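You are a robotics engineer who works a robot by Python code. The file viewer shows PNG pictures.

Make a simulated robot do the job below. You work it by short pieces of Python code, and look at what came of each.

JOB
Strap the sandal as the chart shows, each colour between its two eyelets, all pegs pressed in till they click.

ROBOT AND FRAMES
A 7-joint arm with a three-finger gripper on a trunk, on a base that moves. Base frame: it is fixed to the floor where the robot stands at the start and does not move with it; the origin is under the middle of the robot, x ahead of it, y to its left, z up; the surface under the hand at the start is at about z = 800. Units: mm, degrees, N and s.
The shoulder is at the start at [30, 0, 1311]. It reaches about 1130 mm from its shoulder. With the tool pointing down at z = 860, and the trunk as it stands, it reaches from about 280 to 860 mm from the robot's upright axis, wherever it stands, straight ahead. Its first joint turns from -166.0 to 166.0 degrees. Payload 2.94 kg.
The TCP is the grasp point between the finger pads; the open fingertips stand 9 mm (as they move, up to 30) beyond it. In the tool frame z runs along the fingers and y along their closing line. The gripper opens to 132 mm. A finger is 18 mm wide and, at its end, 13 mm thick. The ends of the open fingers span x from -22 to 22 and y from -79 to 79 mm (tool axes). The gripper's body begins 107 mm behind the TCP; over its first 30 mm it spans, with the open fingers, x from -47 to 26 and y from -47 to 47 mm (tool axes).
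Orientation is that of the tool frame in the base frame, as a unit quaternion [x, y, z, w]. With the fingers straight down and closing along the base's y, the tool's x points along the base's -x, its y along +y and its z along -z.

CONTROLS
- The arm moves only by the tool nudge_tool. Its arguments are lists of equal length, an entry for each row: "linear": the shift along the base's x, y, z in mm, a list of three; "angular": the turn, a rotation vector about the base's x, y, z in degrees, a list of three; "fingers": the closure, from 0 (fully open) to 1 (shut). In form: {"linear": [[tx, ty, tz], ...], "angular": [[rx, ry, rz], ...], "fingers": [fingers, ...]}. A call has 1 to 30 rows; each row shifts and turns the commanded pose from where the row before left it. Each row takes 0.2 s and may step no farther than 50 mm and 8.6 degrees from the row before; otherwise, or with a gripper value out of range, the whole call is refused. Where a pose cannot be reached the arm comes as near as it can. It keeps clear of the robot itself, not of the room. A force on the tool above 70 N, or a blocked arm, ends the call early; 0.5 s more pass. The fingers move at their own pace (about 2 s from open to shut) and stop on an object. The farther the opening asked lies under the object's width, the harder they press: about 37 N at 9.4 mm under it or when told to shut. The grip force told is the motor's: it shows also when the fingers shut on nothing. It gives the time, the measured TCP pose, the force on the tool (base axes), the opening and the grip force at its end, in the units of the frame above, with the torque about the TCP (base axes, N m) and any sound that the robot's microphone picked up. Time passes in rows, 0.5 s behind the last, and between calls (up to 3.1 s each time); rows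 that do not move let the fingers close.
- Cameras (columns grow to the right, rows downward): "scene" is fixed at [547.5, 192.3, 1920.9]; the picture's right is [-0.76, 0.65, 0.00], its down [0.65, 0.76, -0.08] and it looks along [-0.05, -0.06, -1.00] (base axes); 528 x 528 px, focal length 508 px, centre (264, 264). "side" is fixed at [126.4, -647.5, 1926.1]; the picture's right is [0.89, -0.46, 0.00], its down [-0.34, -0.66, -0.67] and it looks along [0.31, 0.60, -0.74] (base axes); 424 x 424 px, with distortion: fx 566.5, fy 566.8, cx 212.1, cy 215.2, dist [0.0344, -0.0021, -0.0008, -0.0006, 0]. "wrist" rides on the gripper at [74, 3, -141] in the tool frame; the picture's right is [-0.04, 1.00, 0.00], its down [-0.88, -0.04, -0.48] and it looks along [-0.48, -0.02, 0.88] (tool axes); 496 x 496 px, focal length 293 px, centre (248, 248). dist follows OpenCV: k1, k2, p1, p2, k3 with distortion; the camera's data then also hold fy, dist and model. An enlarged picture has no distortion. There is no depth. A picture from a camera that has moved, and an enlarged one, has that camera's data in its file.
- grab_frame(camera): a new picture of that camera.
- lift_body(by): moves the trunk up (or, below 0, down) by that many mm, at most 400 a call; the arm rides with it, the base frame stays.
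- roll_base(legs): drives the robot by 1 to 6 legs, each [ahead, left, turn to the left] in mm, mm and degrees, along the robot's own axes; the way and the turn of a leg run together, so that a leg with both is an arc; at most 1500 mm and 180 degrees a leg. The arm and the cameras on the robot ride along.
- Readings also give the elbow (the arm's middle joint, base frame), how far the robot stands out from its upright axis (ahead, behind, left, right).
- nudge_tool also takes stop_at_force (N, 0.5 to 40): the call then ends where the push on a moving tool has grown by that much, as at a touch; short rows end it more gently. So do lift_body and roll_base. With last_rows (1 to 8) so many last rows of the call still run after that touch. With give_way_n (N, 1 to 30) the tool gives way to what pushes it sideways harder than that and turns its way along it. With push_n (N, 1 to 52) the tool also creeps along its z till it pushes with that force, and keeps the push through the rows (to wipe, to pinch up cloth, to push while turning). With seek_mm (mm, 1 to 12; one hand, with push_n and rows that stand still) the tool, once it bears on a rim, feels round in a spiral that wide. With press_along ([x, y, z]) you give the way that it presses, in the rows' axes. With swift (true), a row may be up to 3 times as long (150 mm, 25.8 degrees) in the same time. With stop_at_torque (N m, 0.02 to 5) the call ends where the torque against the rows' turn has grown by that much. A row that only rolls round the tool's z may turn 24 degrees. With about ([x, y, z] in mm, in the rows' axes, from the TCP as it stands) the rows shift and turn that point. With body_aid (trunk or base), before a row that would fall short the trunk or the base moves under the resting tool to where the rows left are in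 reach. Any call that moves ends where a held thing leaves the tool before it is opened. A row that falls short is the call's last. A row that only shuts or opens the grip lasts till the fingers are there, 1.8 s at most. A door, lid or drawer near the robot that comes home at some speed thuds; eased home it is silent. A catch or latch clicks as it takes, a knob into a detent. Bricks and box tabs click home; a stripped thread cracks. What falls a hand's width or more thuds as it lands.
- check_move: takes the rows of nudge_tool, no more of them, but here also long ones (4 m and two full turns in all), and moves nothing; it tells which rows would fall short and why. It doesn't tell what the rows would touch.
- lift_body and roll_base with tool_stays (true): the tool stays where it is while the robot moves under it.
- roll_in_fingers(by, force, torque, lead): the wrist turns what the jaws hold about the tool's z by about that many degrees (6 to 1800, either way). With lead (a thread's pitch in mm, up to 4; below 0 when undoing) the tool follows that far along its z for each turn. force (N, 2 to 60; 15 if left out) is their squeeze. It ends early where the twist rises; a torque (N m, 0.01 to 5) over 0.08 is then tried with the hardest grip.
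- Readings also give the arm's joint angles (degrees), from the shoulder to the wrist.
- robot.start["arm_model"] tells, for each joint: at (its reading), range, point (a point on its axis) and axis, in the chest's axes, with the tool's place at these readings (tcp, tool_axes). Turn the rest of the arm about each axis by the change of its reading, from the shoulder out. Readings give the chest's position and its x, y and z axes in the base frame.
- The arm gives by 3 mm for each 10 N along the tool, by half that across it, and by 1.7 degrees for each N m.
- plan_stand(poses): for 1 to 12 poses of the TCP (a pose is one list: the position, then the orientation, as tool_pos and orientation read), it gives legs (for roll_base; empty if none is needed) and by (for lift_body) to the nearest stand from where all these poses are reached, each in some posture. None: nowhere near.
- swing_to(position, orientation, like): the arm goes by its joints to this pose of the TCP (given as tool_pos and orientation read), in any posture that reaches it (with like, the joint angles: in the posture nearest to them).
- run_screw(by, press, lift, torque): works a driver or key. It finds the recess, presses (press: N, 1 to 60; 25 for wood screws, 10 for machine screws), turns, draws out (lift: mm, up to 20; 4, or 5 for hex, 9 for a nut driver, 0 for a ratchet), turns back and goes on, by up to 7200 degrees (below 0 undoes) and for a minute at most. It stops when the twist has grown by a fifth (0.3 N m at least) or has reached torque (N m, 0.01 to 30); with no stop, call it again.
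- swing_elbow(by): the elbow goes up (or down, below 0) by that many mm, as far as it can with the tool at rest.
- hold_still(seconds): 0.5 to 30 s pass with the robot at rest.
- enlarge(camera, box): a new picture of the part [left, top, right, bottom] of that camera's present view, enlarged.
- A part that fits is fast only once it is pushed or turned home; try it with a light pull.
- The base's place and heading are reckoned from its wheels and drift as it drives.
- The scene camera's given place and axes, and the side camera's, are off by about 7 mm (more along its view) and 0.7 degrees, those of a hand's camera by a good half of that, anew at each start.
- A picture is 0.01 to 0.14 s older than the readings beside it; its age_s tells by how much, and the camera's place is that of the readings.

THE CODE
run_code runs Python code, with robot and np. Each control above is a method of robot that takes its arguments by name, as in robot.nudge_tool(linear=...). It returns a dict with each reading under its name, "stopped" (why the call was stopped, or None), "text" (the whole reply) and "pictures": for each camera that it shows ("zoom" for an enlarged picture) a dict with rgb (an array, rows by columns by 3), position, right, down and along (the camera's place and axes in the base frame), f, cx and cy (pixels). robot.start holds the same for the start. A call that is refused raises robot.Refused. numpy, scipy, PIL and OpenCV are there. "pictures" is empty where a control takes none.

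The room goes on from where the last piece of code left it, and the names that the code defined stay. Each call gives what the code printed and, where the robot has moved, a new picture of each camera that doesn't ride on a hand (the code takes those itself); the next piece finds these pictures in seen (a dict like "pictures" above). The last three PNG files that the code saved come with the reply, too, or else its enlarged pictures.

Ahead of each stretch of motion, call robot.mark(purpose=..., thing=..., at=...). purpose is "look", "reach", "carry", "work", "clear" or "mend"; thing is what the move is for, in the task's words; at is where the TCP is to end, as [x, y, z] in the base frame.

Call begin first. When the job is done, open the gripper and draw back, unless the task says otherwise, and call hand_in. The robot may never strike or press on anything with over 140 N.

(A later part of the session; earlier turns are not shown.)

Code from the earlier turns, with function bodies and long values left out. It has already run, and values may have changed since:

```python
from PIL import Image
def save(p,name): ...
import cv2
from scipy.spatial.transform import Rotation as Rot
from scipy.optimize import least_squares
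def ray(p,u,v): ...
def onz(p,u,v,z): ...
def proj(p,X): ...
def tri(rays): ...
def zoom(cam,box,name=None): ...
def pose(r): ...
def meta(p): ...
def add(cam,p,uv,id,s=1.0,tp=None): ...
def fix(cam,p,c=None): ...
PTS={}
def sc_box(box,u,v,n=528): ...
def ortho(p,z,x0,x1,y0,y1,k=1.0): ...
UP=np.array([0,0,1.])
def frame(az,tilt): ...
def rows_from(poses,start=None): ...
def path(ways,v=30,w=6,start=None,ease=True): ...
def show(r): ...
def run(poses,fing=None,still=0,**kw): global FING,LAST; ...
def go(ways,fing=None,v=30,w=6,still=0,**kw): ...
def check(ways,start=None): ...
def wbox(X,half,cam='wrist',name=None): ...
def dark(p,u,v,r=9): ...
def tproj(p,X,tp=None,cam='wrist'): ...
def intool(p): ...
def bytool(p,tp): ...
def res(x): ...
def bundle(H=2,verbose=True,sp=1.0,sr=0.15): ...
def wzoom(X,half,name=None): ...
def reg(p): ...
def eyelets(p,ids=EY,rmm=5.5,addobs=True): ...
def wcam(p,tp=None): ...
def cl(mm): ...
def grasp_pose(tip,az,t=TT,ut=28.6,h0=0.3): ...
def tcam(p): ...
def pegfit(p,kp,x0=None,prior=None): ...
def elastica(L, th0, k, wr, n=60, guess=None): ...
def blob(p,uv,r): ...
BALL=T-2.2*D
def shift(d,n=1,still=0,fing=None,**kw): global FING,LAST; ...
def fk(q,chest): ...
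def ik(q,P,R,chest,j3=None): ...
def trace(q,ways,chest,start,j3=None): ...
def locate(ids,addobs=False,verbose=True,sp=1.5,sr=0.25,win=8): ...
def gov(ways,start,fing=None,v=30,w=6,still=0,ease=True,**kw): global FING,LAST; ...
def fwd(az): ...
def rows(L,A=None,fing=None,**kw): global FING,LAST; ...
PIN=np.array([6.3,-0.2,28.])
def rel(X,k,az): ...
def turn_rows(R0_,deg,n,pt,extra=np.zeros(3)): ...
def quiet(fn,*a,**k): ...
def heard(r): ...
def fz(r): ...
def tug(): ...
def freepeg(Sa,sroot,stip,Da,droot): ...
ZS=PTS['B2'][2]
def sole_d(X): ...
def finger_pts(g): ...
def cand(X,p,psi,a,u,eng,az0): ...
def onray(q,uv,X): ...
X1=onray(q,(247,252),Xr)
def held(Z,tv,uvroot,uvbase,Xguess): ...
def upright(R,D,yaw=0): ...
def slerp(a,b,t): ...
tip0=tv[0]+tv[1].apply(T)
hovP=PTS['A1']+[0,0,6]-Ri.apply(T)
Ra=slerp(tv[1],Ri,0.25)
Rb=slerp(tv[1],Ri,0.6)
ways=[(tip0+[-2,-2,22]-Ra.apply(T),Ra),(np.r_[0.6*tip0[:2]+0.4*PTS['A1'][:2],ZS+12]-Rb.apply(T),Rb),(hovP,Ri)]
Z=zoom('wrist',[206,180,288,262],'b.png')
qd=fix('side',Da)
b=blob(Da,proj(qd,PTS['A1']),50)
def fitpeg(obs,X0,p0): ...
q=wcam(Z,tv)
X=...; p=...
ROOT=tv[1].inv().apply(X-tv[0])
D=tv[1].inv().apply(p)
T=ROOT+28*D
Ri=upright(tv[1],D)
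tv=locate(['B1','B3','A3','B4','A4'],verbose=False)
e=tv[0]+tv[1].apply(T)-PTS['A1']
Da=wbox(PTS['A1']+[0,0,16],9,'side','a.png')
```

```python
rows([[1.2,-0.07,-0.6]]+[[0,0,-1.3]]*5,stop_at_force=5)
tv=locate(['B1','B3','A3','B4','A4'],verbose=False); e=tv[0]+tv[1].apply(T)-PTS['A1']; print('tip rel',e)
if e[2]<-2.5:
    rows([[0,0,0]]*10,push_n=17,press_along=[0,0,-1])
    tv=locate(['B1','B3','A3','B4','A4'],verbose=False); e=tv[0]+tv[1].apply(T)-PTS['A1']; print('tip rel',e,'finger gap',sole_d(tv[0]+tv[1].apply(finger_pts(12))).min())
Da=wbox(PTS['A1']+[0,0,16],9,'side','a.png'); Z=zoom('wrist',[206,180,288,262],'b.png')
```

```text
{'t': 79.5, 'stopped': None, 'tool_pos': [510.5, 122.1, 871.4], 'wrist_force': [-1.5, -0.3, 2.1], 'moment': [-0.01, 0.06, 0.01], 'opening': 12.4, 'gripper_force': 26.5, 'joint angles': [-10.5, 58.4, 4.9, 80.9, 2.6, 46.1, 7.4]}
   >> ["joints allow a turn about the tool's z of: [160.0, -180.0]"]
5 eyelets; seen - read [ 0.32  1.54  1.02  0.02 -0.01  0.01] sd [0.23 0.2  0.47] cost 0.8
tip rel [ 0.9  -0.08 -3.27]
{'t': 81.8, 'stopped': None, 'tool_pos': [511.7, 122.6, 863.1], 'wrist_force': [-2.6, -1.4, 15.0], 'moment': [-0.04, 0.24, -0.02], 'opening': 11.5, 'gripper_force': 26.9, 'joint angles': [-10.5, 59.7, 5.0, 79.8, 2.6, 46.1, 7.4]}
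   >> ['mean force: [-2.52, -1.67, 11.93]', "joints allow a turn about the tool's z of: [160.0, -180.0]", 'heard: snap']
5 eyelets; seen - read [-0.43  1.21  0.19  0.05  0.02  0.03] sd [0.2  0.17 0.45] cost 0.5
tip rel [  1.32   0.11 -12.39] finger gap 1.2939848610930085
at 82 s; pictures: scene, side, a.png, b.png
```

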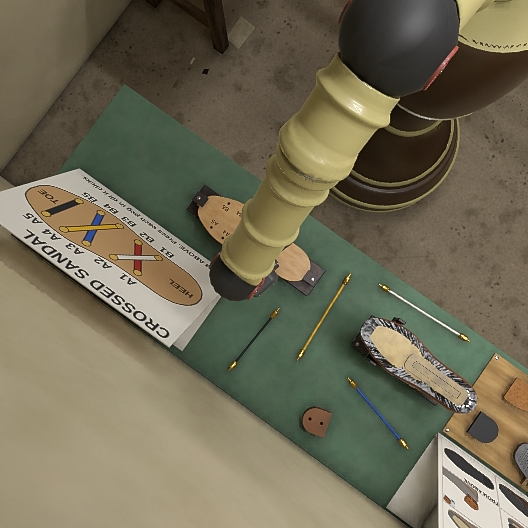

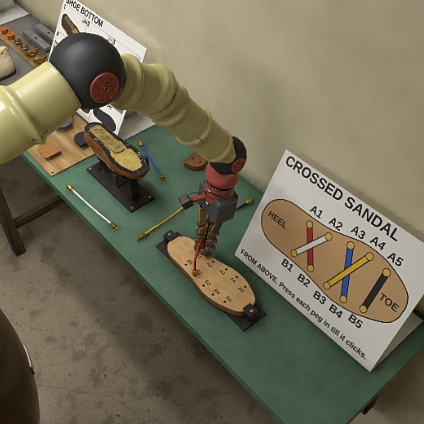

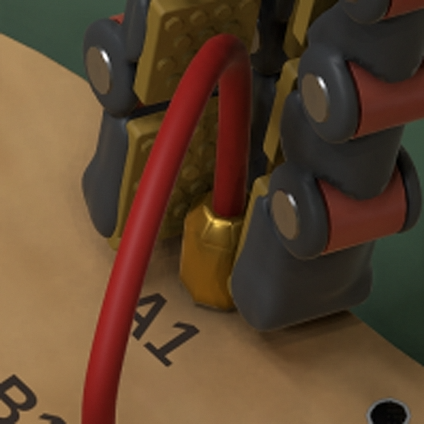

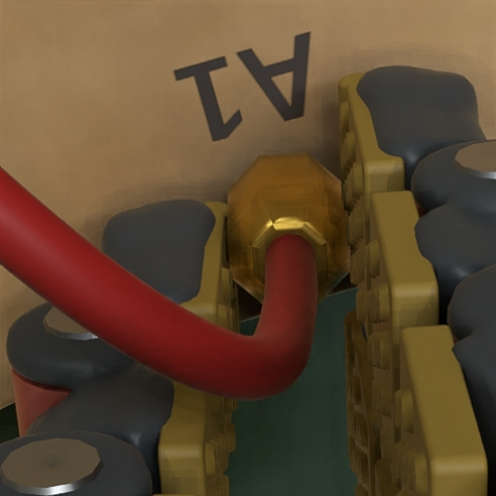

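```python
def overlay(p,q,k,name,h=0.0):
    im=cv2.resize(np.ascontiguousarray(p['rgb']).astype(np.uint8),None,fx=2,fy=2,interpolation=cv2.INTER_CUBIC); a=np.linspace(0,2*np.pi,25)[:-1]
    for z,r in ((0,6.25),(14.3,6.25),(17,3.5)):
        for uv in proj(q,PTS[k]+np.c_[r*np.cos(a),r*np.sin(a),0*a+z+h]): cv2.circle(im,(int(uv[0]*2),int(uv[1]*2)),1,(0,255,255),-1)
    Image.fromarray(im).save(name)
overlay(Da,fix('side',Da),'A1','a.png')
Db=wbox(PTS['B2']+[0,0,10],9,'side'); overlay(Db,fix('side',Db),'B2','b.png')
robot.mark(purpose='work',thing='light pull on the red strap peg in A1',at=[511,123,864])
z0=tv[0][2]; print(tug()); tv=locate(['B1','B3','A3','B4','A4'],verbose=False); print('rose',tv[0][2]-z0)
Da=wbox(PTS['A1']+[0,0,16],9,'side'); overlay(Da,fix('side',Da),'A1','c.png')
```

```text
up 5.4 force [-0.89, -1.68, 2.92] [511.6, 122.7, 863.1] []
up 1.7 force [0.31, -2.53, 0.31] [511.4, 122.7, 863.1] []
up 1.1 force [1.48, -2.63, -2.64] [511.4, 122.7, 863.2] []
True
5 eyelets; seen - read [-0.51  1.12  0.01  0.03  0.01 -0.06] sd [0.19 0.17 0.45] cost 0.4
rose -0.0762887010284885
at 84 s; pictures: scene, side, a.png, b.png, c.png
```

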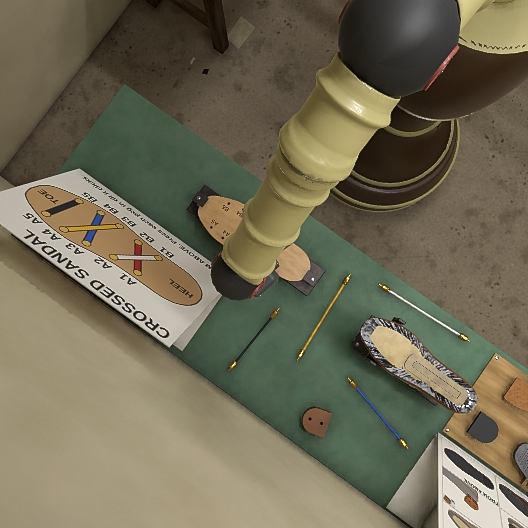

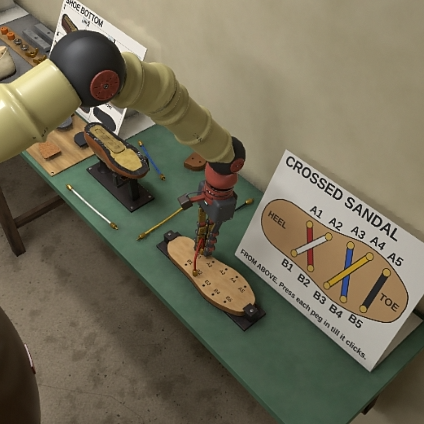

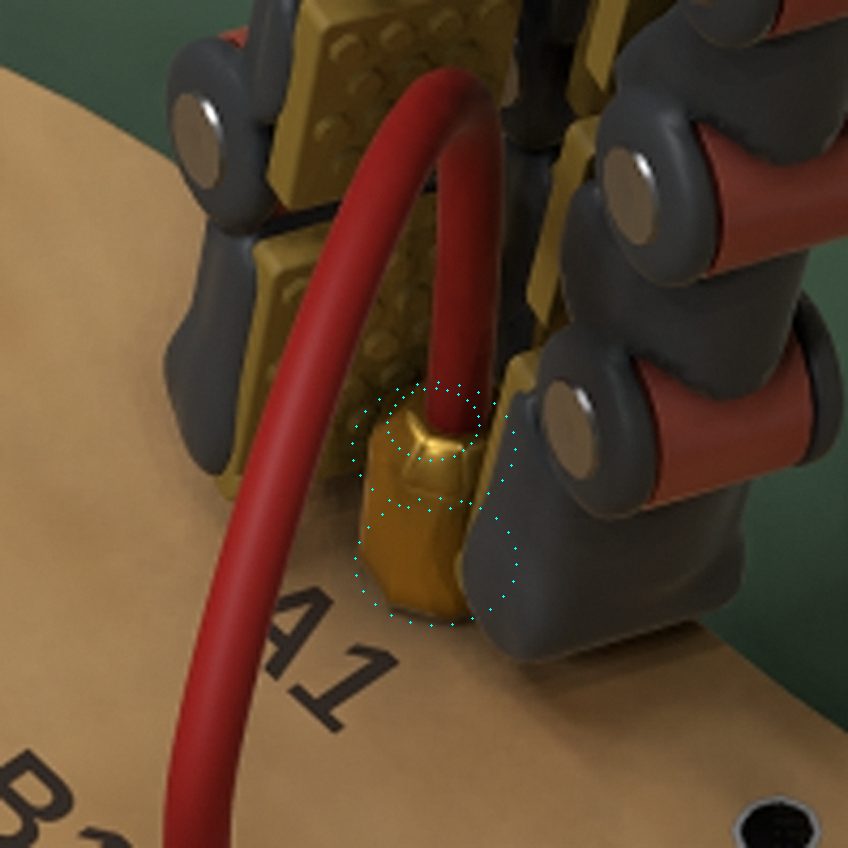

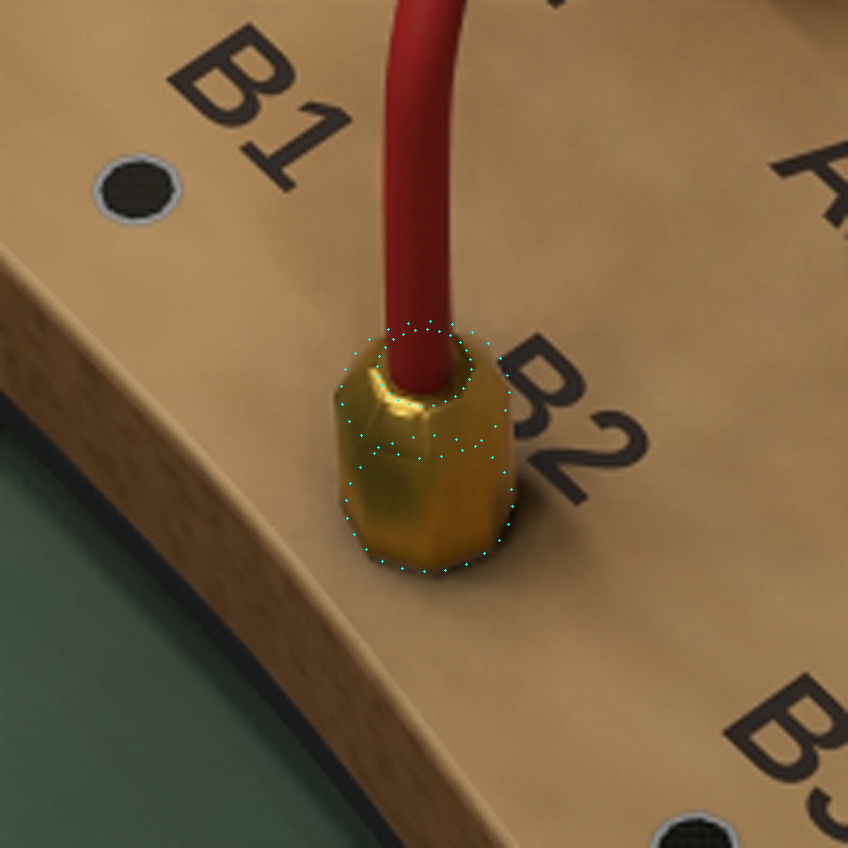

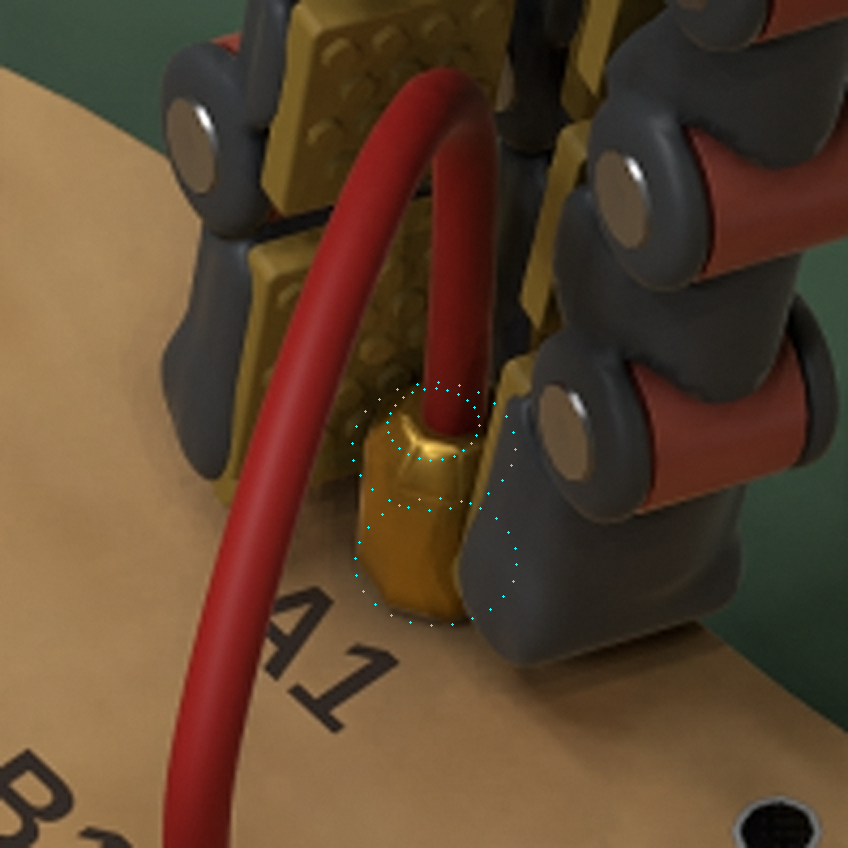

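```python
robot.mark(purpose='clear',thing='red strap peg in A1',at=[520,150,990])
rows([[0,0,-0.5]],fing=cl(30))
p0,r0=tv
go([(p0-r0.apply([4,0,45]),r0),([515,160,990],frame(-160,8))],v=25)
Sa=wbox(PTS['A1']+[-20,-20,30],40,'side','a.png')
Da=wbox(PTS['A1']+[0,0,10],9,'side'); overlay(Da,fix('side',Da),'A1','c.png')
robot.mark(purpose='reach',thing='white strap peg (lower the trunk for it)',at=[515,160,990])
LAST=robot.lift_body(by=-290,tool_stays=True); show(LAST); print(LAST['chest position'],LAST['trunk travel left (down, up)'])
```

```text
{'t': 85.4, 'stopped': None, 'tool_pos': [510.4, 123.9, 863.8], 'wrist_force': [0.1, 0.2, -0.1], 'moment': [-0.02, -0.03, 0.01], 'opening': 30.2, 'gripper_force': 0.0, 'joint angles': [-10.5, 59.1, 5.3, 80.4, 2.8, 45.7, 7.2]}
   >> ["joints allow a turn about the tool's z of: [160.0, -180.0]"]
{'t': 87.4, 'stopped': None, 'tool_pos': [516.0, 159.8, 990.1], 'wrist_force': [0.1, 0.8, -0.3], 'moment': [0.02, -0.04, -0.01], 'opening': 30.2, 'gripper_force': 0.0, 'joint angles': [-14.7, 47.8, 3.5, 84.8, -1.0, 51.5, -4.7]}
   >> ["joints allow a turn about the tool's z of: [170.0, -160.0]"]
{'t': 92.4, 'stopped': None, 'tool_pos': [513.7, 160.6, 990.7], 'wrist_force': [-0.1, 0.3, -0.2], 'moment': [-0.02, 0.01, 0.04], 'opening': 30.2, 'gripper_force': 0.1, 'joint angles': [-14.7, 35.2, -5.7, 77.1, -0.8, 81.1, -5.2]}
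[-143.1, 3.1, 979.4] [-45.0, 495.0]
at 92 s; pictures: scene, side, a.png, c.png
```

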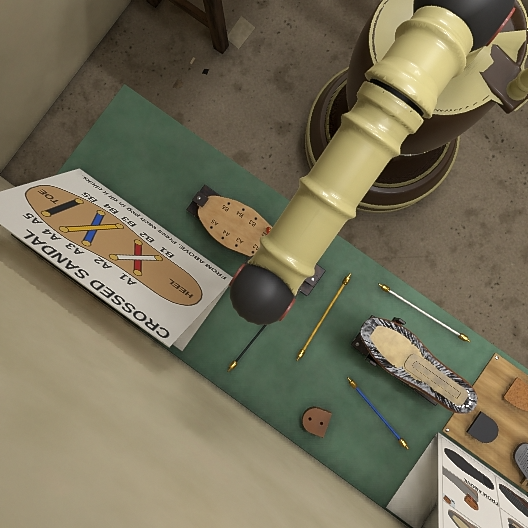

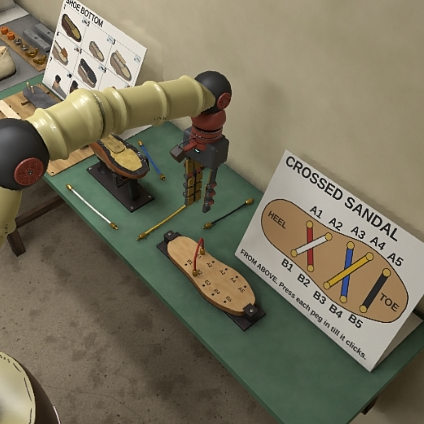

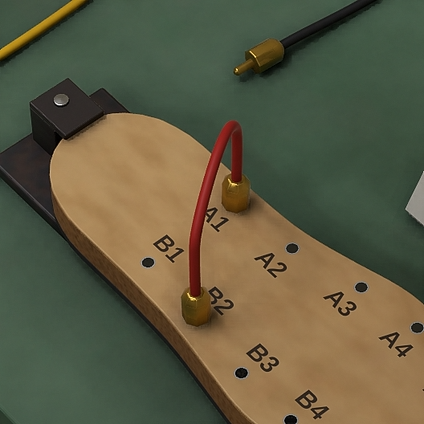

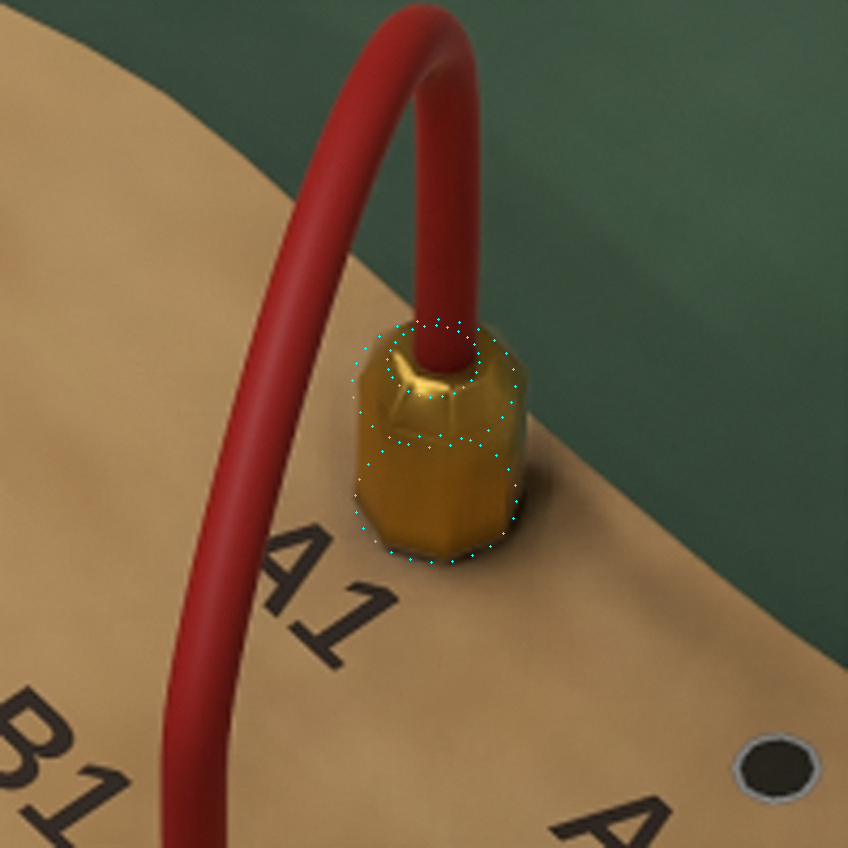

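```python
Sa=zoom('scene',[345,270,455,380],'a.png'); Da=zoom('side',[55,120,175,240],'b.png')
Sw=zoom('scene',[372,275,402,305],'c.png')
```

```text
at 92 s; pictures: a.png, b.png, c.png
```

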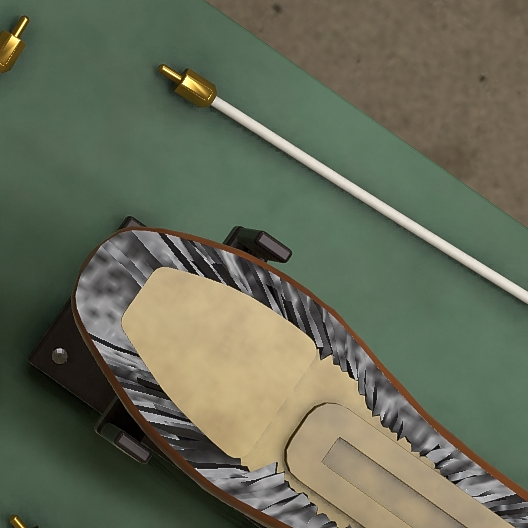

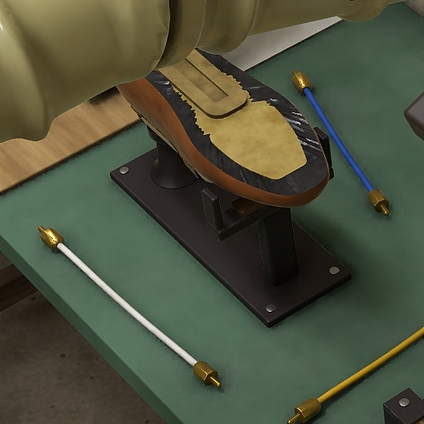

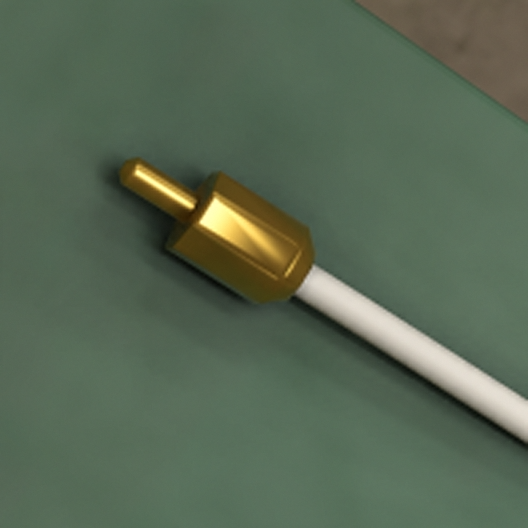

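```python
qs=fix('scene',Sa); qd=fix('side',Da)
for nm,a,b in (('jaw',(272,244),(210,197)),('insole corner',(160,268),(272,178)),('insole corner2',(123,325),(305,163)),('screw',(59,355),(334,270)),('white tip',(161,68),(221,386))):
    print(nm,tri([ray(qs,*a),ray(qd,*b)]))
for uv in ((75,290),(100,240),(160,228),(230,245),(340,320)): print('shoe rim',onz(qs,*uv,945))
ZP=805.8
q=fix('scene',Sw); tipW=onz(q,120,167,ZP); rootW=onz(q,304,280,ZP); d=tipW-rootW; azW=np.degrees(np.arctan2(d[1],d[0])); print(tipW,np.linalg.norm(d),azW)
gW,Rw=grasp_pose(tipW,azW); print(gW)
ways=[([420,230,990],frame(-120,8)),(gW+[0,-15,90],Rw),(gW+[0,0,22],Rw)]
check(ways+[(gW,Rw),(gW+[0,-40,150],Rw),([370,170,990],frame(-110,-10)),(PTS['B1']+[0,0,40]-frame(-150,-47).apply(BALL),frame(-150,-47)),(PTS['B1']-frame(-150,-47).apply(BALL),frame(-150,-47))])
```

```text
jaw (array([382.39, 383.19, 922.17]), [np.float64(0.0702919368179345), np.float64(0.07029193681795445)])
insole corner (array([424.03, 358.22, 943.4 ]), [np.float64(1.7276374004153747), np.float64(1.7276374004155228)])
insole corner2 (array([450.54, 365.29, 940.81]), [np.float64(0.48025328193568434), np.float64(0.48025328193560046)])
screw (array([467.55, 381.15, 808.09]), [np.float64(0.0662366442667967), np.float64(0.06623664426697773)])
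white tip (array([348.12, 315.1 , 803.69]), [np.float64(0.7784718492866677), np.float64(0.7784718492866536)])
shoe rim [456.65 341.92 945.  ]
shoe rim [436.38 333.69 945.  ]
shoe rim [415.48 345.45 945.  ]
shoe rim [399.1  368.19 945.  ]
shoe rim [385.91 417.82 945.  ]
[348.36 314.1  805.8 ] 28.898699359652063 -72.45717620086991
[338.52 345.21 832.47]
every row is in reach
at 92 s; pictures: scene, side
```

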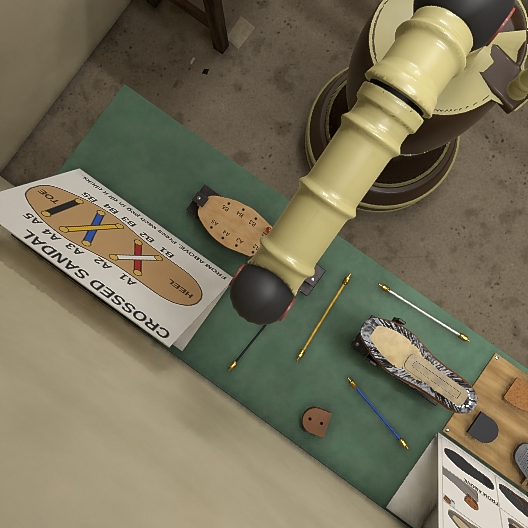

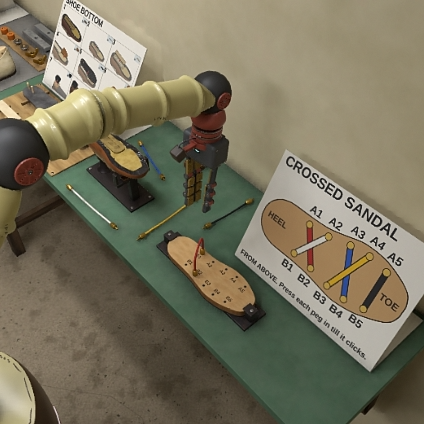

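```python
robot.mark(purpose='reach',thing='white strap peg',at=[float(v) for v in gW])
ways=[([410,235,985],frame(-118,8)),(gW+[0,-22,85],frame(azW-5,8)),(gW+[0,0,16],Rw)]
go(ways,fing=cl(24),v=32,w=6,still=2)
Z=zoom('wrist',[206,160,288,242],'a.png'); Da=wbox(gW+[20,20,80],45,'side','b.png')
print(proj(wcam(Z),[tipW,rootW]))
```

```text
{'t': 97.2, 'stopped': None, 'tool_pos': [338.4, 345.7, 846.8], 'wrist_force': [0.9, -0.1, -0.8], 'moment': [0.01, -0.01, 0.0], 'opening': 23.8, 'gripper_force': 0.1, 'joint angles': [-40.7, 24.6, 6.1, 100.2, -9.1, 52.4, -61.5]}
   >> ['mean force: [-0.05, 0.19, -0.06]', "joints allow a turn about the tool's z of: [230.0, -110.0]"]
[[277.59 104.81]
 [289.32 365.96]]
at 97 s; pictures: scene, side, a.png, b.png
```

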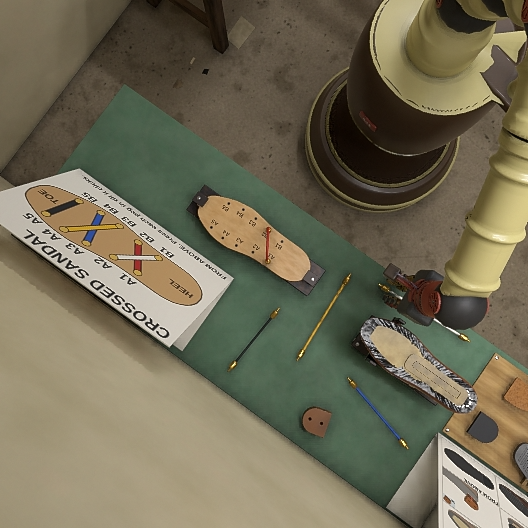

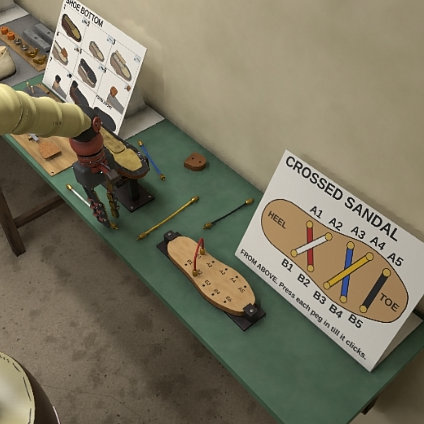

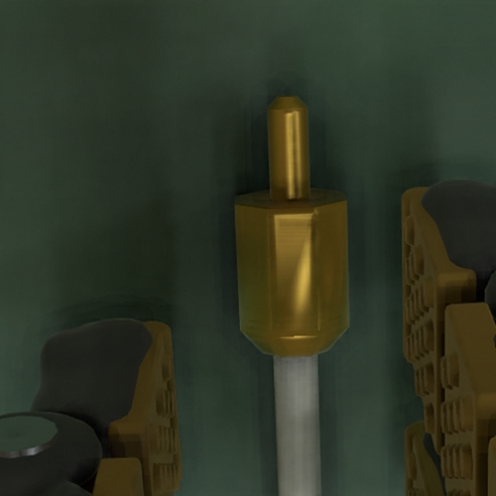

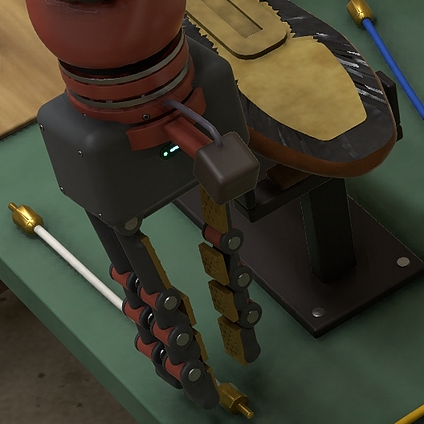

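```python
def descend(Z,kp):
    q=wcam(Z); P={k:onz(q,*v,ZP) for k,v in kp.items()}; d=P['tip']-(P['rl']+P['rr'])/2; az=np.degrees(np.arctan2(d[1],d[0]))
    print('tip',P['tip'],'az',az,'width',np.linalg.norm(P['fl']-P['fr']),'len',np.linalg.norm(d))
    g,R=grasp_pose(P['tip'],az); p0,r0=pose(LAST); print(g-p0)
    H=p0[2]-g[2]; n=max(1,int(np.ceil((H-3)/4))); zs=list(np.linspace(0,H-3,n+1)[1:])+list(H-3+np.arange(1,9)*0.8)
    run([(np.r_[p0[:2]+(g-p0)[:2]*min(1,(i+1)/n),p0[2]-z],slerp(r0,R,min(1,(i+1)/n))) for i,z in enumerate(zs)],stop_at_force=3)
    return zoom('wrist',[206,160,288,242],'a.png')
Z=descend(Z,dict(tip=(288,96),fl=(234.5,206),fr=(347,201),rl=(240,332),rr=(350,328)))
```

```text
tip [347.52 312.92 805.8 ] az -73.21918905253321 width 12.285878215353865 len 25.643554808560577
[ -0.3   -1.54 -14.33]
{'t': 99.9, 'stopped': "stopped in row 11: the force on the tool changed by as much as was asked; the commanded pose now lies on the row's line, as far along as the tool got", 'tool_pos': [338.9, 344.3, 832.3], 'wrist_force': [-0.5, -1.0, 0.5], 'moment': [0.02, -0.01, 0.01], 'opening': 23.8, 'gripper_force': 0.1, 'joint angles': [-40.5, 25.2, 7.0, 100.5, -9.2, 50.8, -60.8]}
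   >> ["joints allow a turn about the tool's z of: [230.0, -110.0]", "stopped in row 11: the force on the tool changed by as much as was asked; the commanded pose now lies on the row's line, as far along as the tool got"]
at 100 s; pictures: scene, side, a.png
```

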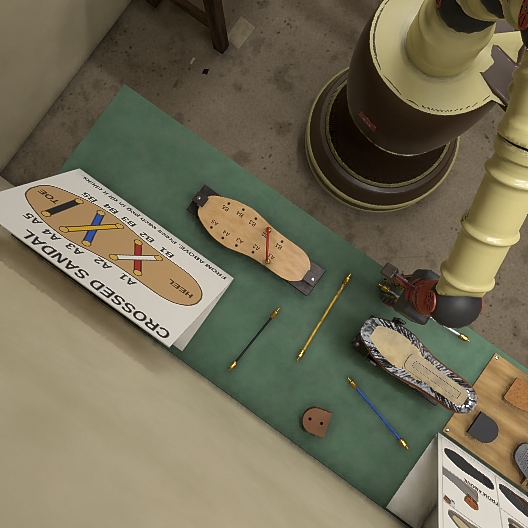

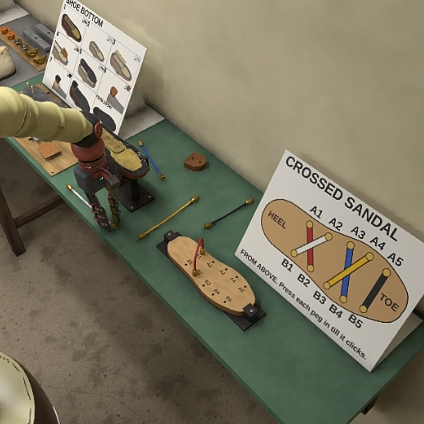

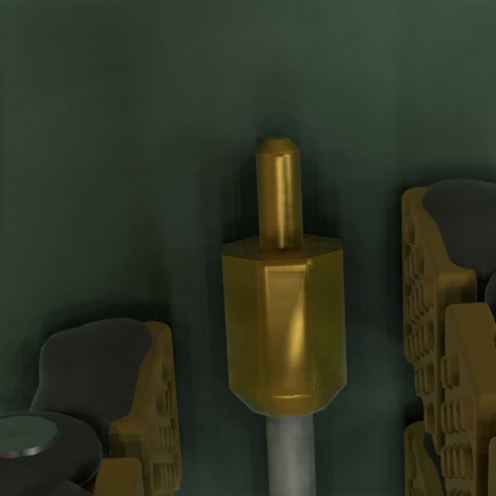

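```python
r0=pose(LAST)[1]; sh=r0.apply([-0.7,-0.3,0]); sh[2]=0
rows([sh,[0,0,0],[0,0,0],[0,0,0],[0,0,0]],fing=cl(9))
Z=zoom('wrist',[206,160,288,242],'a.png')
```

```text
{'t': 101.4, 'stopped': None, 'tool_pos': [339.2, 344.3, 831.9], 'wrist_force': [-0.2, 0.2, -0.3], 'moment': [0.0, 0.0, 0.0], 'opening': 12.2, 'gripper_force': 12.0, 'joint angles': [-40.4, 25.2, 7.0, 100.6, -9.2, 50.5, -60.4]}
   >> ['mean force: [0.0, 0.14, -0.13]', "joints allow a turn about the tool's z of: [230.0, -110.0]"]
at 101 s; pictures: scene, side, a.png
```

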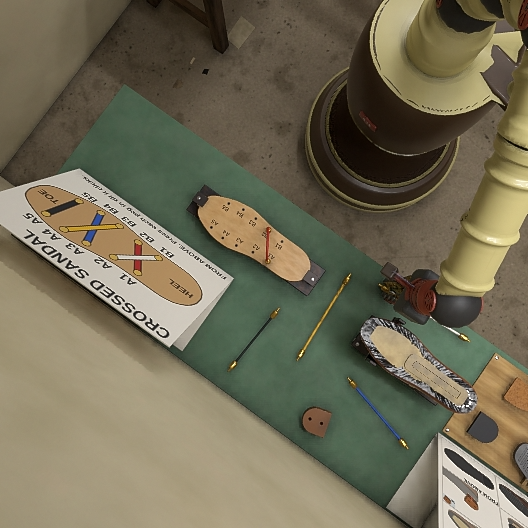

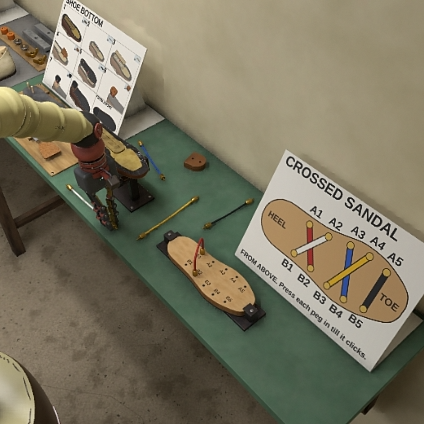

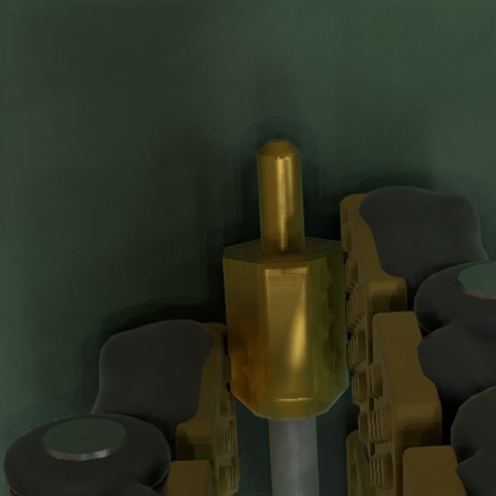

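```python
def tabletip(uv,Z):
    o,d=ray(tcam(Z),*uv); return o+d*(30.4-o[2])/d[2]
T=tabletip((279,140),Z); print(T,tabletip((274,130),Z))
D=np.array([np.sin(np.radians(82)),-0.01,np.cos(np.radians(82))]); BALL=T-2.2*D
AZ=-149; K='B1'; Rh=frame(AZ,-47); f=fwd(AZ); lf=np.cross(UP,f)
hov=PTS[K]+[0,0,9]-Rh.apply(BALL); p0,r0=pose(LAST)
ways=[(p0+[0,-4,45],r0),([362,262,990],frame(-78,4)),([400,170,1010],frame(-120,-18)),(hov-lf*18+[0,0,70],frame(AZ,-43)),(hov,Rh)]
check(ways)
robot.mark(purpose='carry',thing='white strap peg to eyelet B1',at=[float(v) for v in hov])
ps=path(ways,26,4.5); print(len(ps))
run(ps[:20]); 
Sa=zoom('scene',[230,190,400,360],'a.png'); Da=zoom('side',[110,150,260,300],'b.png')
```

```text
[27.62 -0.05 30.4 ] [28.66 -0.5  30.4 ]
every row is in reach
37
{'t': 105.8, 'stopped': None, 'tool_pos': [393.7, 184.2, 1007.1], 'wrist_force': [-0.4, -0.5, -1.0], 'moment': [-0.02, 0.02, -0.02], 'opening': 12.2, 'gripper_force': 12.3, 'joint angles': [-15.0, 6.5, 3.2, 107.0, 12.8, 54.0, -58.9]}
   >> ["joints allow a turn about the tool's z of: [230.0, -110.0]"]
at 106 s; pictures: scene, side, a.png, b.png
```

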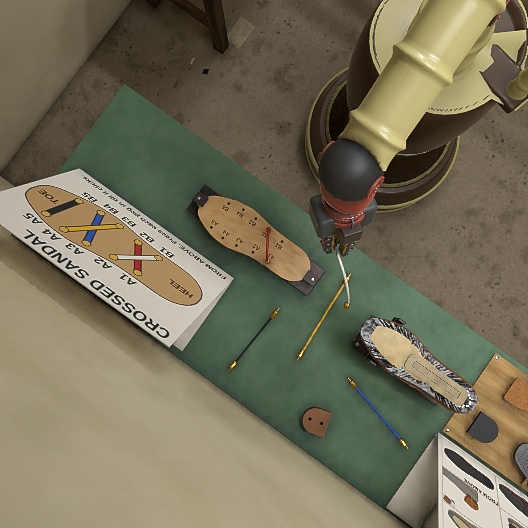

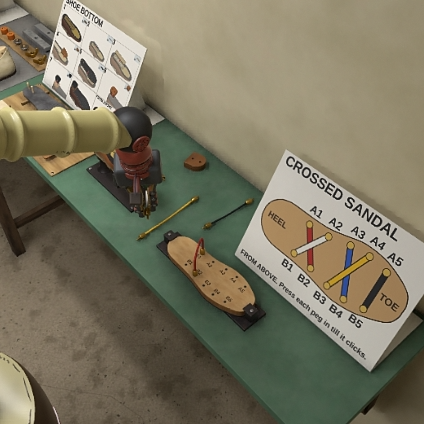

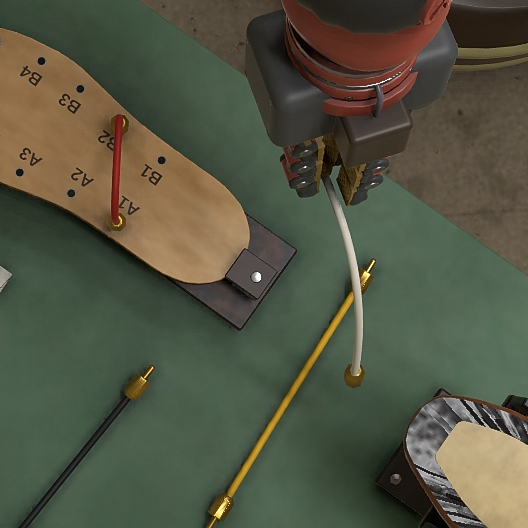

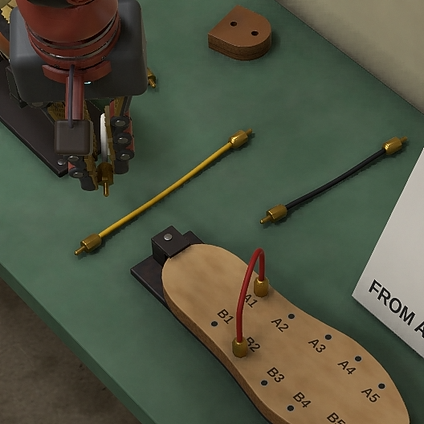

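```python
run(ps[20:],still=2)
tv=locate(['B1','B3','B4','A3','A4','A2'],verbose=False)
print('ball rel',rel(tv[0]+tv[1].apply(BALL),K,AZ), np.degrees((tv[1]*Rh.inv()).as_rotvec()))
Z=zoom('wrist',[206,160,288,242],'b.png'); Sa=wbox(PTS['A1']+[10,10,0],45,'scene','a.png'); Sc=wbox(PTS[K],12,'scene','c.png')
print(proj(fix('scene',Sc),[tv[0]+tv[1].apply(T),PTS[K]]))
```

```text
{'t': 111.7, 'stopped': None, 'tool_pos': [444.1, 107.7, 878.8], 'wrist_force': [0.2, -0.9, -0.5], 'moment': [0.01, 0.02, 0.03], 'opening': 12.2, 'gripper_force': 12.3, 'joint angles': [-1.3, -14.2, 47.7, 108.6, 103.8, 22.0, -126.5]}
   >> ['mean force: [0.08, 0.18, -0.56]', "joints allow a turn about the tool's z of: [310.0, -90.0]"]
B1 [-10.    -0.43] area 0.3 REJECTED
A2 [-18.34  -0.53] area 23.0 REJECTED
4 eyelets; seen - read [-1.17  0.59  0.42  0.    0.08  0.  ] sd [0.52 0.2  0.43] cost 0.6
ball rel [ 1.04 -0.04  8.75] [-0.24 -0.37  0.1 ]
[[271.36 235.08]
 [264.42 257.54]]
at 112 s; pictures: scene, side, b.png, a.png, c.png
```

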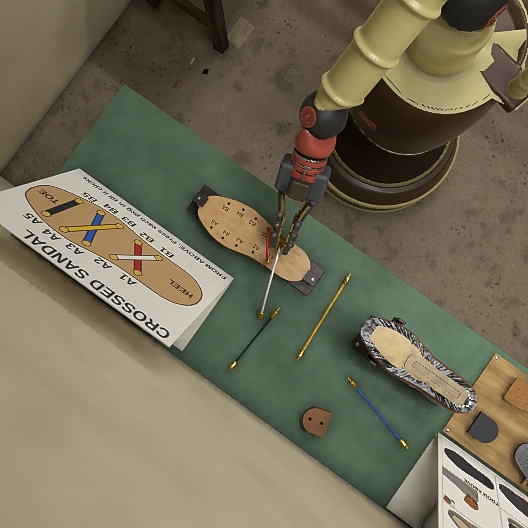

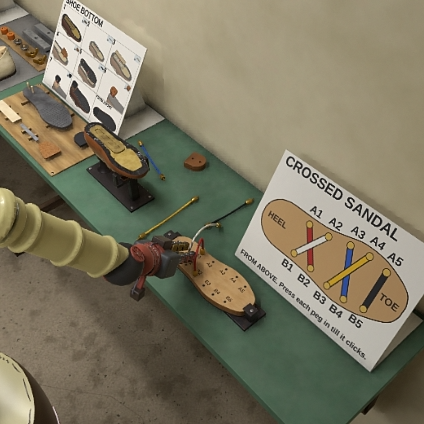

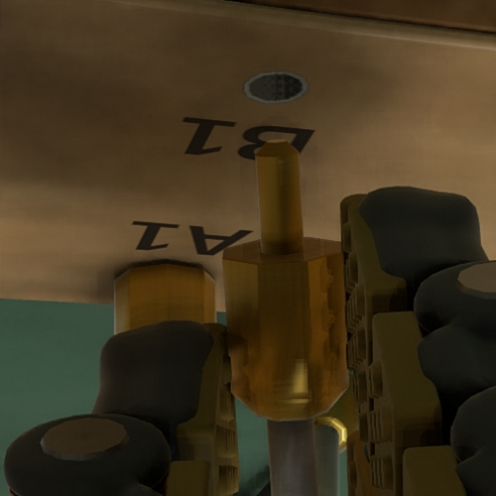

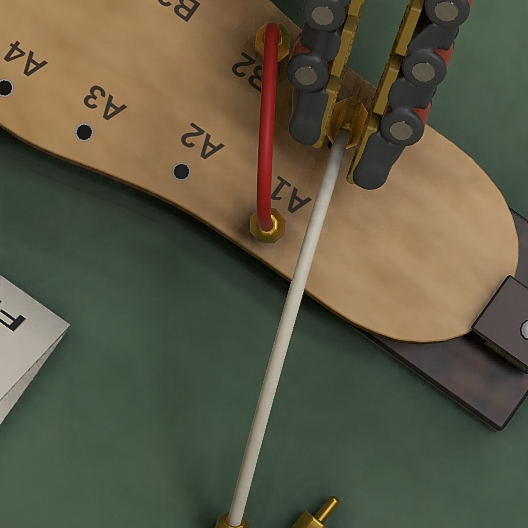

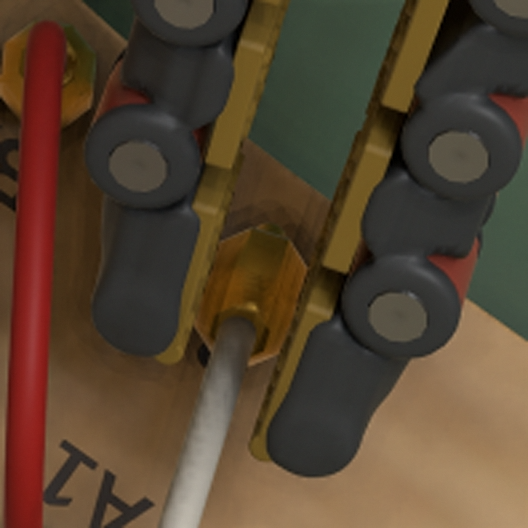

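```python
robot.mark(purpose='work',thing='white strap peg into eyelet B1',at=[442,108,868])
rows([-f*0.8+[0,0,-2.5]]*2+[[0,0,-0.8]]*7,stop_at_force=2.5)
tv=locate(['B3','B4','A3','A4'],verbose=False)
print('ball rel',rel(tv[0]+tv[1].apply(BALL),K,AZ),'pinch',rel(tv[0]+tv[1].apply(PIN),K,AZ))
Z=zoom('wrist',[206,160,288,242],'b.png'); Sc=wbox(PTS[K],12,'scene','c.png')
```

```text
{'t': 114.0, 'stopped': "stopped in row 9: the force on the tool changed by as much as was asked; the commanded pose now lies on the row's line, as far along as the tool got", 'tool_pos': [445.5, 110.0, 871.2], 'wrist_force': [-0.4, -0.4, -0.6], 'moment': [-0.01, 0.01, 0.0], 'opening': 12.2, 'gripper_force': 12.0, 'joint angles': [-1.5, -14.2, 49.6, 107.3, 105.3, 22.0, -127.8]}
   >> ["joints allow a turn about the tool's z of: [320.0, -90.0]", "stopped in row 9: the force on the tool changed by as much as was asked; the commanded pose now lies on the row's line, as far along as the tool got"]
4 eyelets; seen - read [-0.48 -0.28 -0.17 -0.02  0.14  0.07] sd [0.5  0.17 0.4 ] cost 0.3
ball rel [-1.45 -0.23  0.56] pinch [-12.94  -0.17  16.01]
at 114 s; pictures: scene, side, b.png, c.png
```

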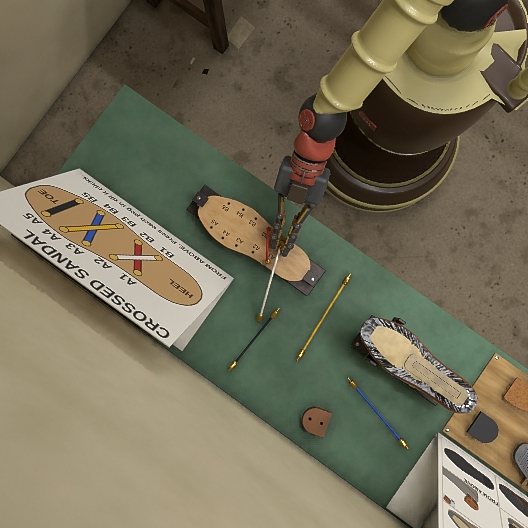

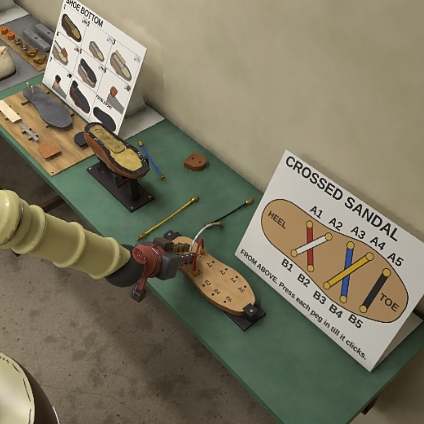

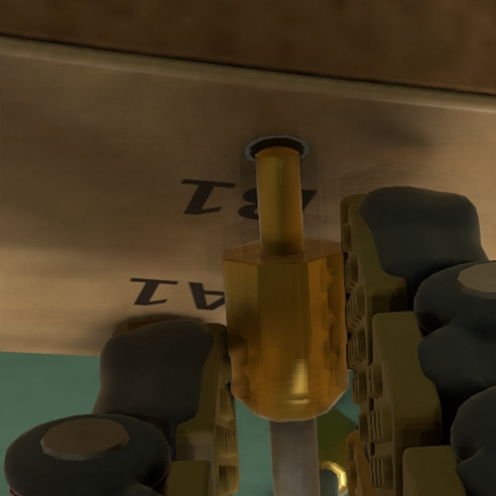

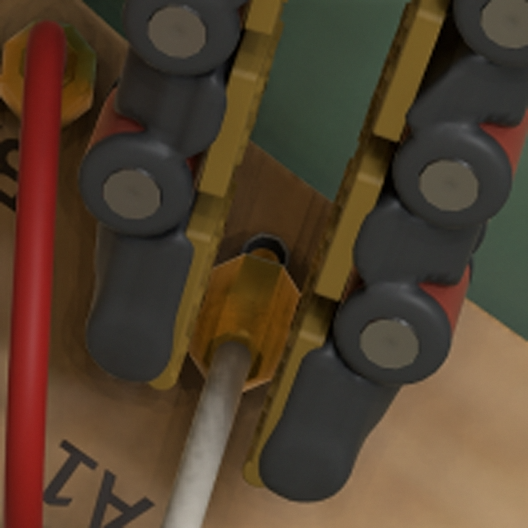

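```python
rows([[0,0,-0.6]]*2+[f*0.95+[0,0,0.3]]*8+[f*1.0+lf*0.03]*6+[[0,0,0]],push_n=2.5,press_along=[0,0,-1])
tv=locate(['B3','B4','A3','A4','A5','B5'],verbose=False)
print('pinch',rel(tv[0]+tv[1].apply(PIN),K,AZ))
Z=zoom('wrist',[206,160,288,242],'b.png'); Sc=wbox(PTS[K],12,'scene','c.png')
print(proj(fix('scene',Sc),[PTS[K]+[0,0,23]]))
```

```text
{'t': 117.7, 'stopped': None, 'tool_pos': [435.3, 102.7, 872.0], 'wrist_force': [0.5, 2.3, 2.7], 'moment': [0.12, -0.04, 0.05], 'opening': 12.2, 'gripper_force': 11.6, 'joint angles': [-0.3, -16.0, 50.4, 108.6, 105.0, 23.0, -128.5]}
   >> ["joints allow a turn about the tool's z of: [320.0, -90.0]"]
5 eyelets; seen - read [-1.12 -0.24 -0.46  0.03 -0.03  0.07] sd [0.54 0.17 0.37] cost 0.4
pinch [-0.03  0.46 16.61]
[[269.37 237.19]]
at 118 s; pictures: scene, side, b.png, c.png
```

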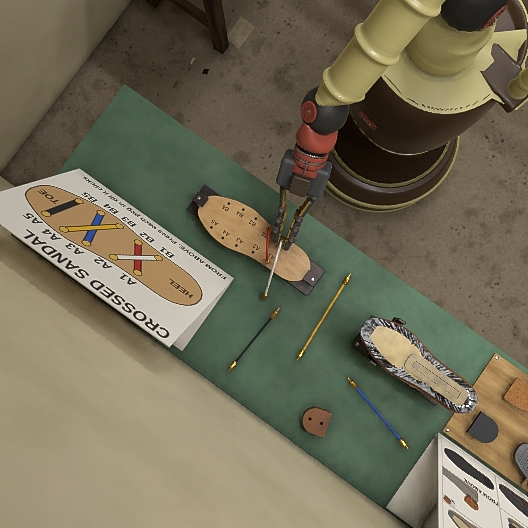

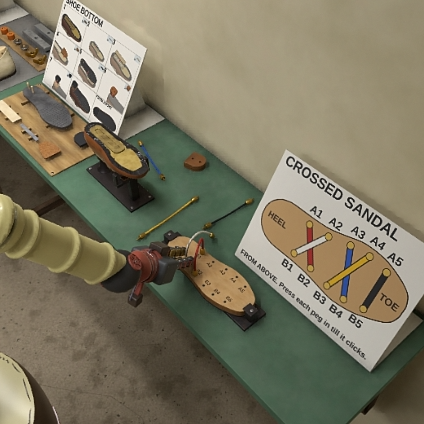

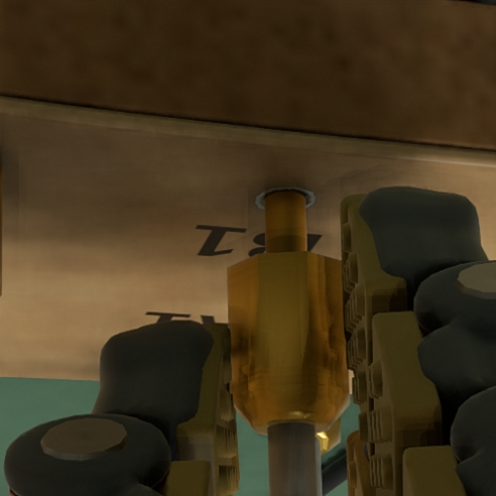

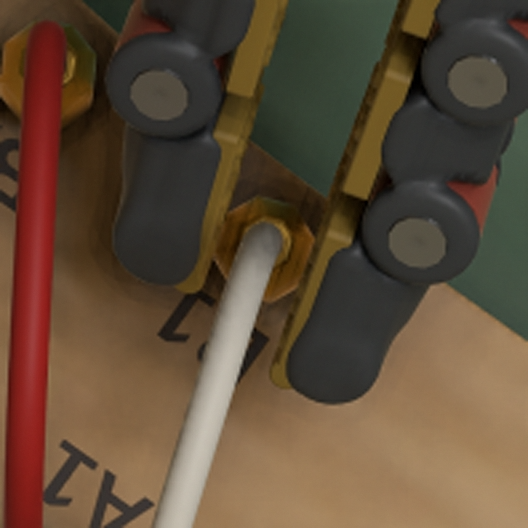

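```python
L,A=turn_rows(tv[1],29,14,PIN,extra=f*0.8-lf*0.3)
rows(L+[[0,0,0]],A+[[0,0,0]],push_n=2.5,press_along=[0,0,-1])
tv=locate(['B3','B4','A3','A4','A5','B5'],verbose=False)
pr_=rel(tv[0]+tv[1].apply(PIN),K,AZ); print('pinch',pr_,'finger gap',sole_d(tv[0]+tv[1].apply(finger_pts(12))).min())
Z=zoom('wrist',[206,170,288,252],'b.png')
if not LAST['stopped'] and abs(pr_[0]-1)<1.5 and abs(pr_[1])<1.3 and 12.5<pr_[2]<17:
    rows([[0,0,0]],fing=cl(0))
    rows([[0,0,0]]*9,push_n=18,press_along=[0,0,-1])
    tv=locate(['B3','B4','A3','A4','A5','B5'],verbose=False)
    print('pinch',rel(tv[0]+tv[1].apply(PIN),K,AZ),'finger gap',sole_d(tv[0]+tv[1].apply(finger_pts(12))).min())
Z=zoom('wrist',[206,170,288,252]); overlay(Z,wcam(Z,tv),K,'c.png')
```

```text
{'t': 120.8, 'stopped': None, 'tool_pos': [444.9, 109.0, 872.7], 'wrist_force': [1.8, 1.0, 1.4], 'moment': [0.02, -0.02, 0.0], 'opening': 12.2, 'gripper_force': 11.4, 'joint angles': [-7.7, 17.2, 0.4, 118.2, 15.6, 28.1, -36.5]}
   >> ["joints allow a turn about the tool's z of: [200.0, -130.0]"]
6 eyelets; seen - read [ 0.16 -0.23  0.57  0.08  0.02  0.1 ] sd [0.29 0.19 0.48] cost 0.4
pinch [ 1.03  0.58 13.35] finger gap 8.73785324123421
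{'t': 121.7, 'stopped': None, 'tool_pos': [445.0, 109.0, 872.6], 'wrist_force': [-0.1, -0.7, 2.8], 'moment': [0.0, 0.01, 0.04], 'opening': 12.2, 'gripper_force': 36.6, 'joint angles': [-7.7, 17.3, 0.4, 118.1, 15.4, 28.1, -36.3]}
   >> ['mean force: [0.05, 0.22, 2.69]', "joints allow a turn about the tool's z of: [200.0, -130.0]"]
{'t': 123.7, 'stopped': None, 'tool_pos': [444.9, 109.1, 866.1], 'wrist_force': [-5.9, -0.2, 17.5], 'moment': [0.07, 0.04, 0.02], 'opening': 12.2, 'gripper_force': 35.7, 'joint angles': [-7.6, 17.8, 0.9, 117.9, 16.3, 27.3, -37.3]}
   >> ['mean force: [-3.38, 0.12, 13.63]', "joints allow a turn about the tool's z of: [210.0, -130.0]", 'heard: snap']
6 eyelets; seen - read [-0.2  -0.52  1.38 -0.07  0.01  0.09] sd [0.28 0.17 0.47] cost 0.6
pinch [1.32 0.49 7.57] finger gap 3.120039158654963
at 124 s; pictures: scene, side, b.png, c.png
```

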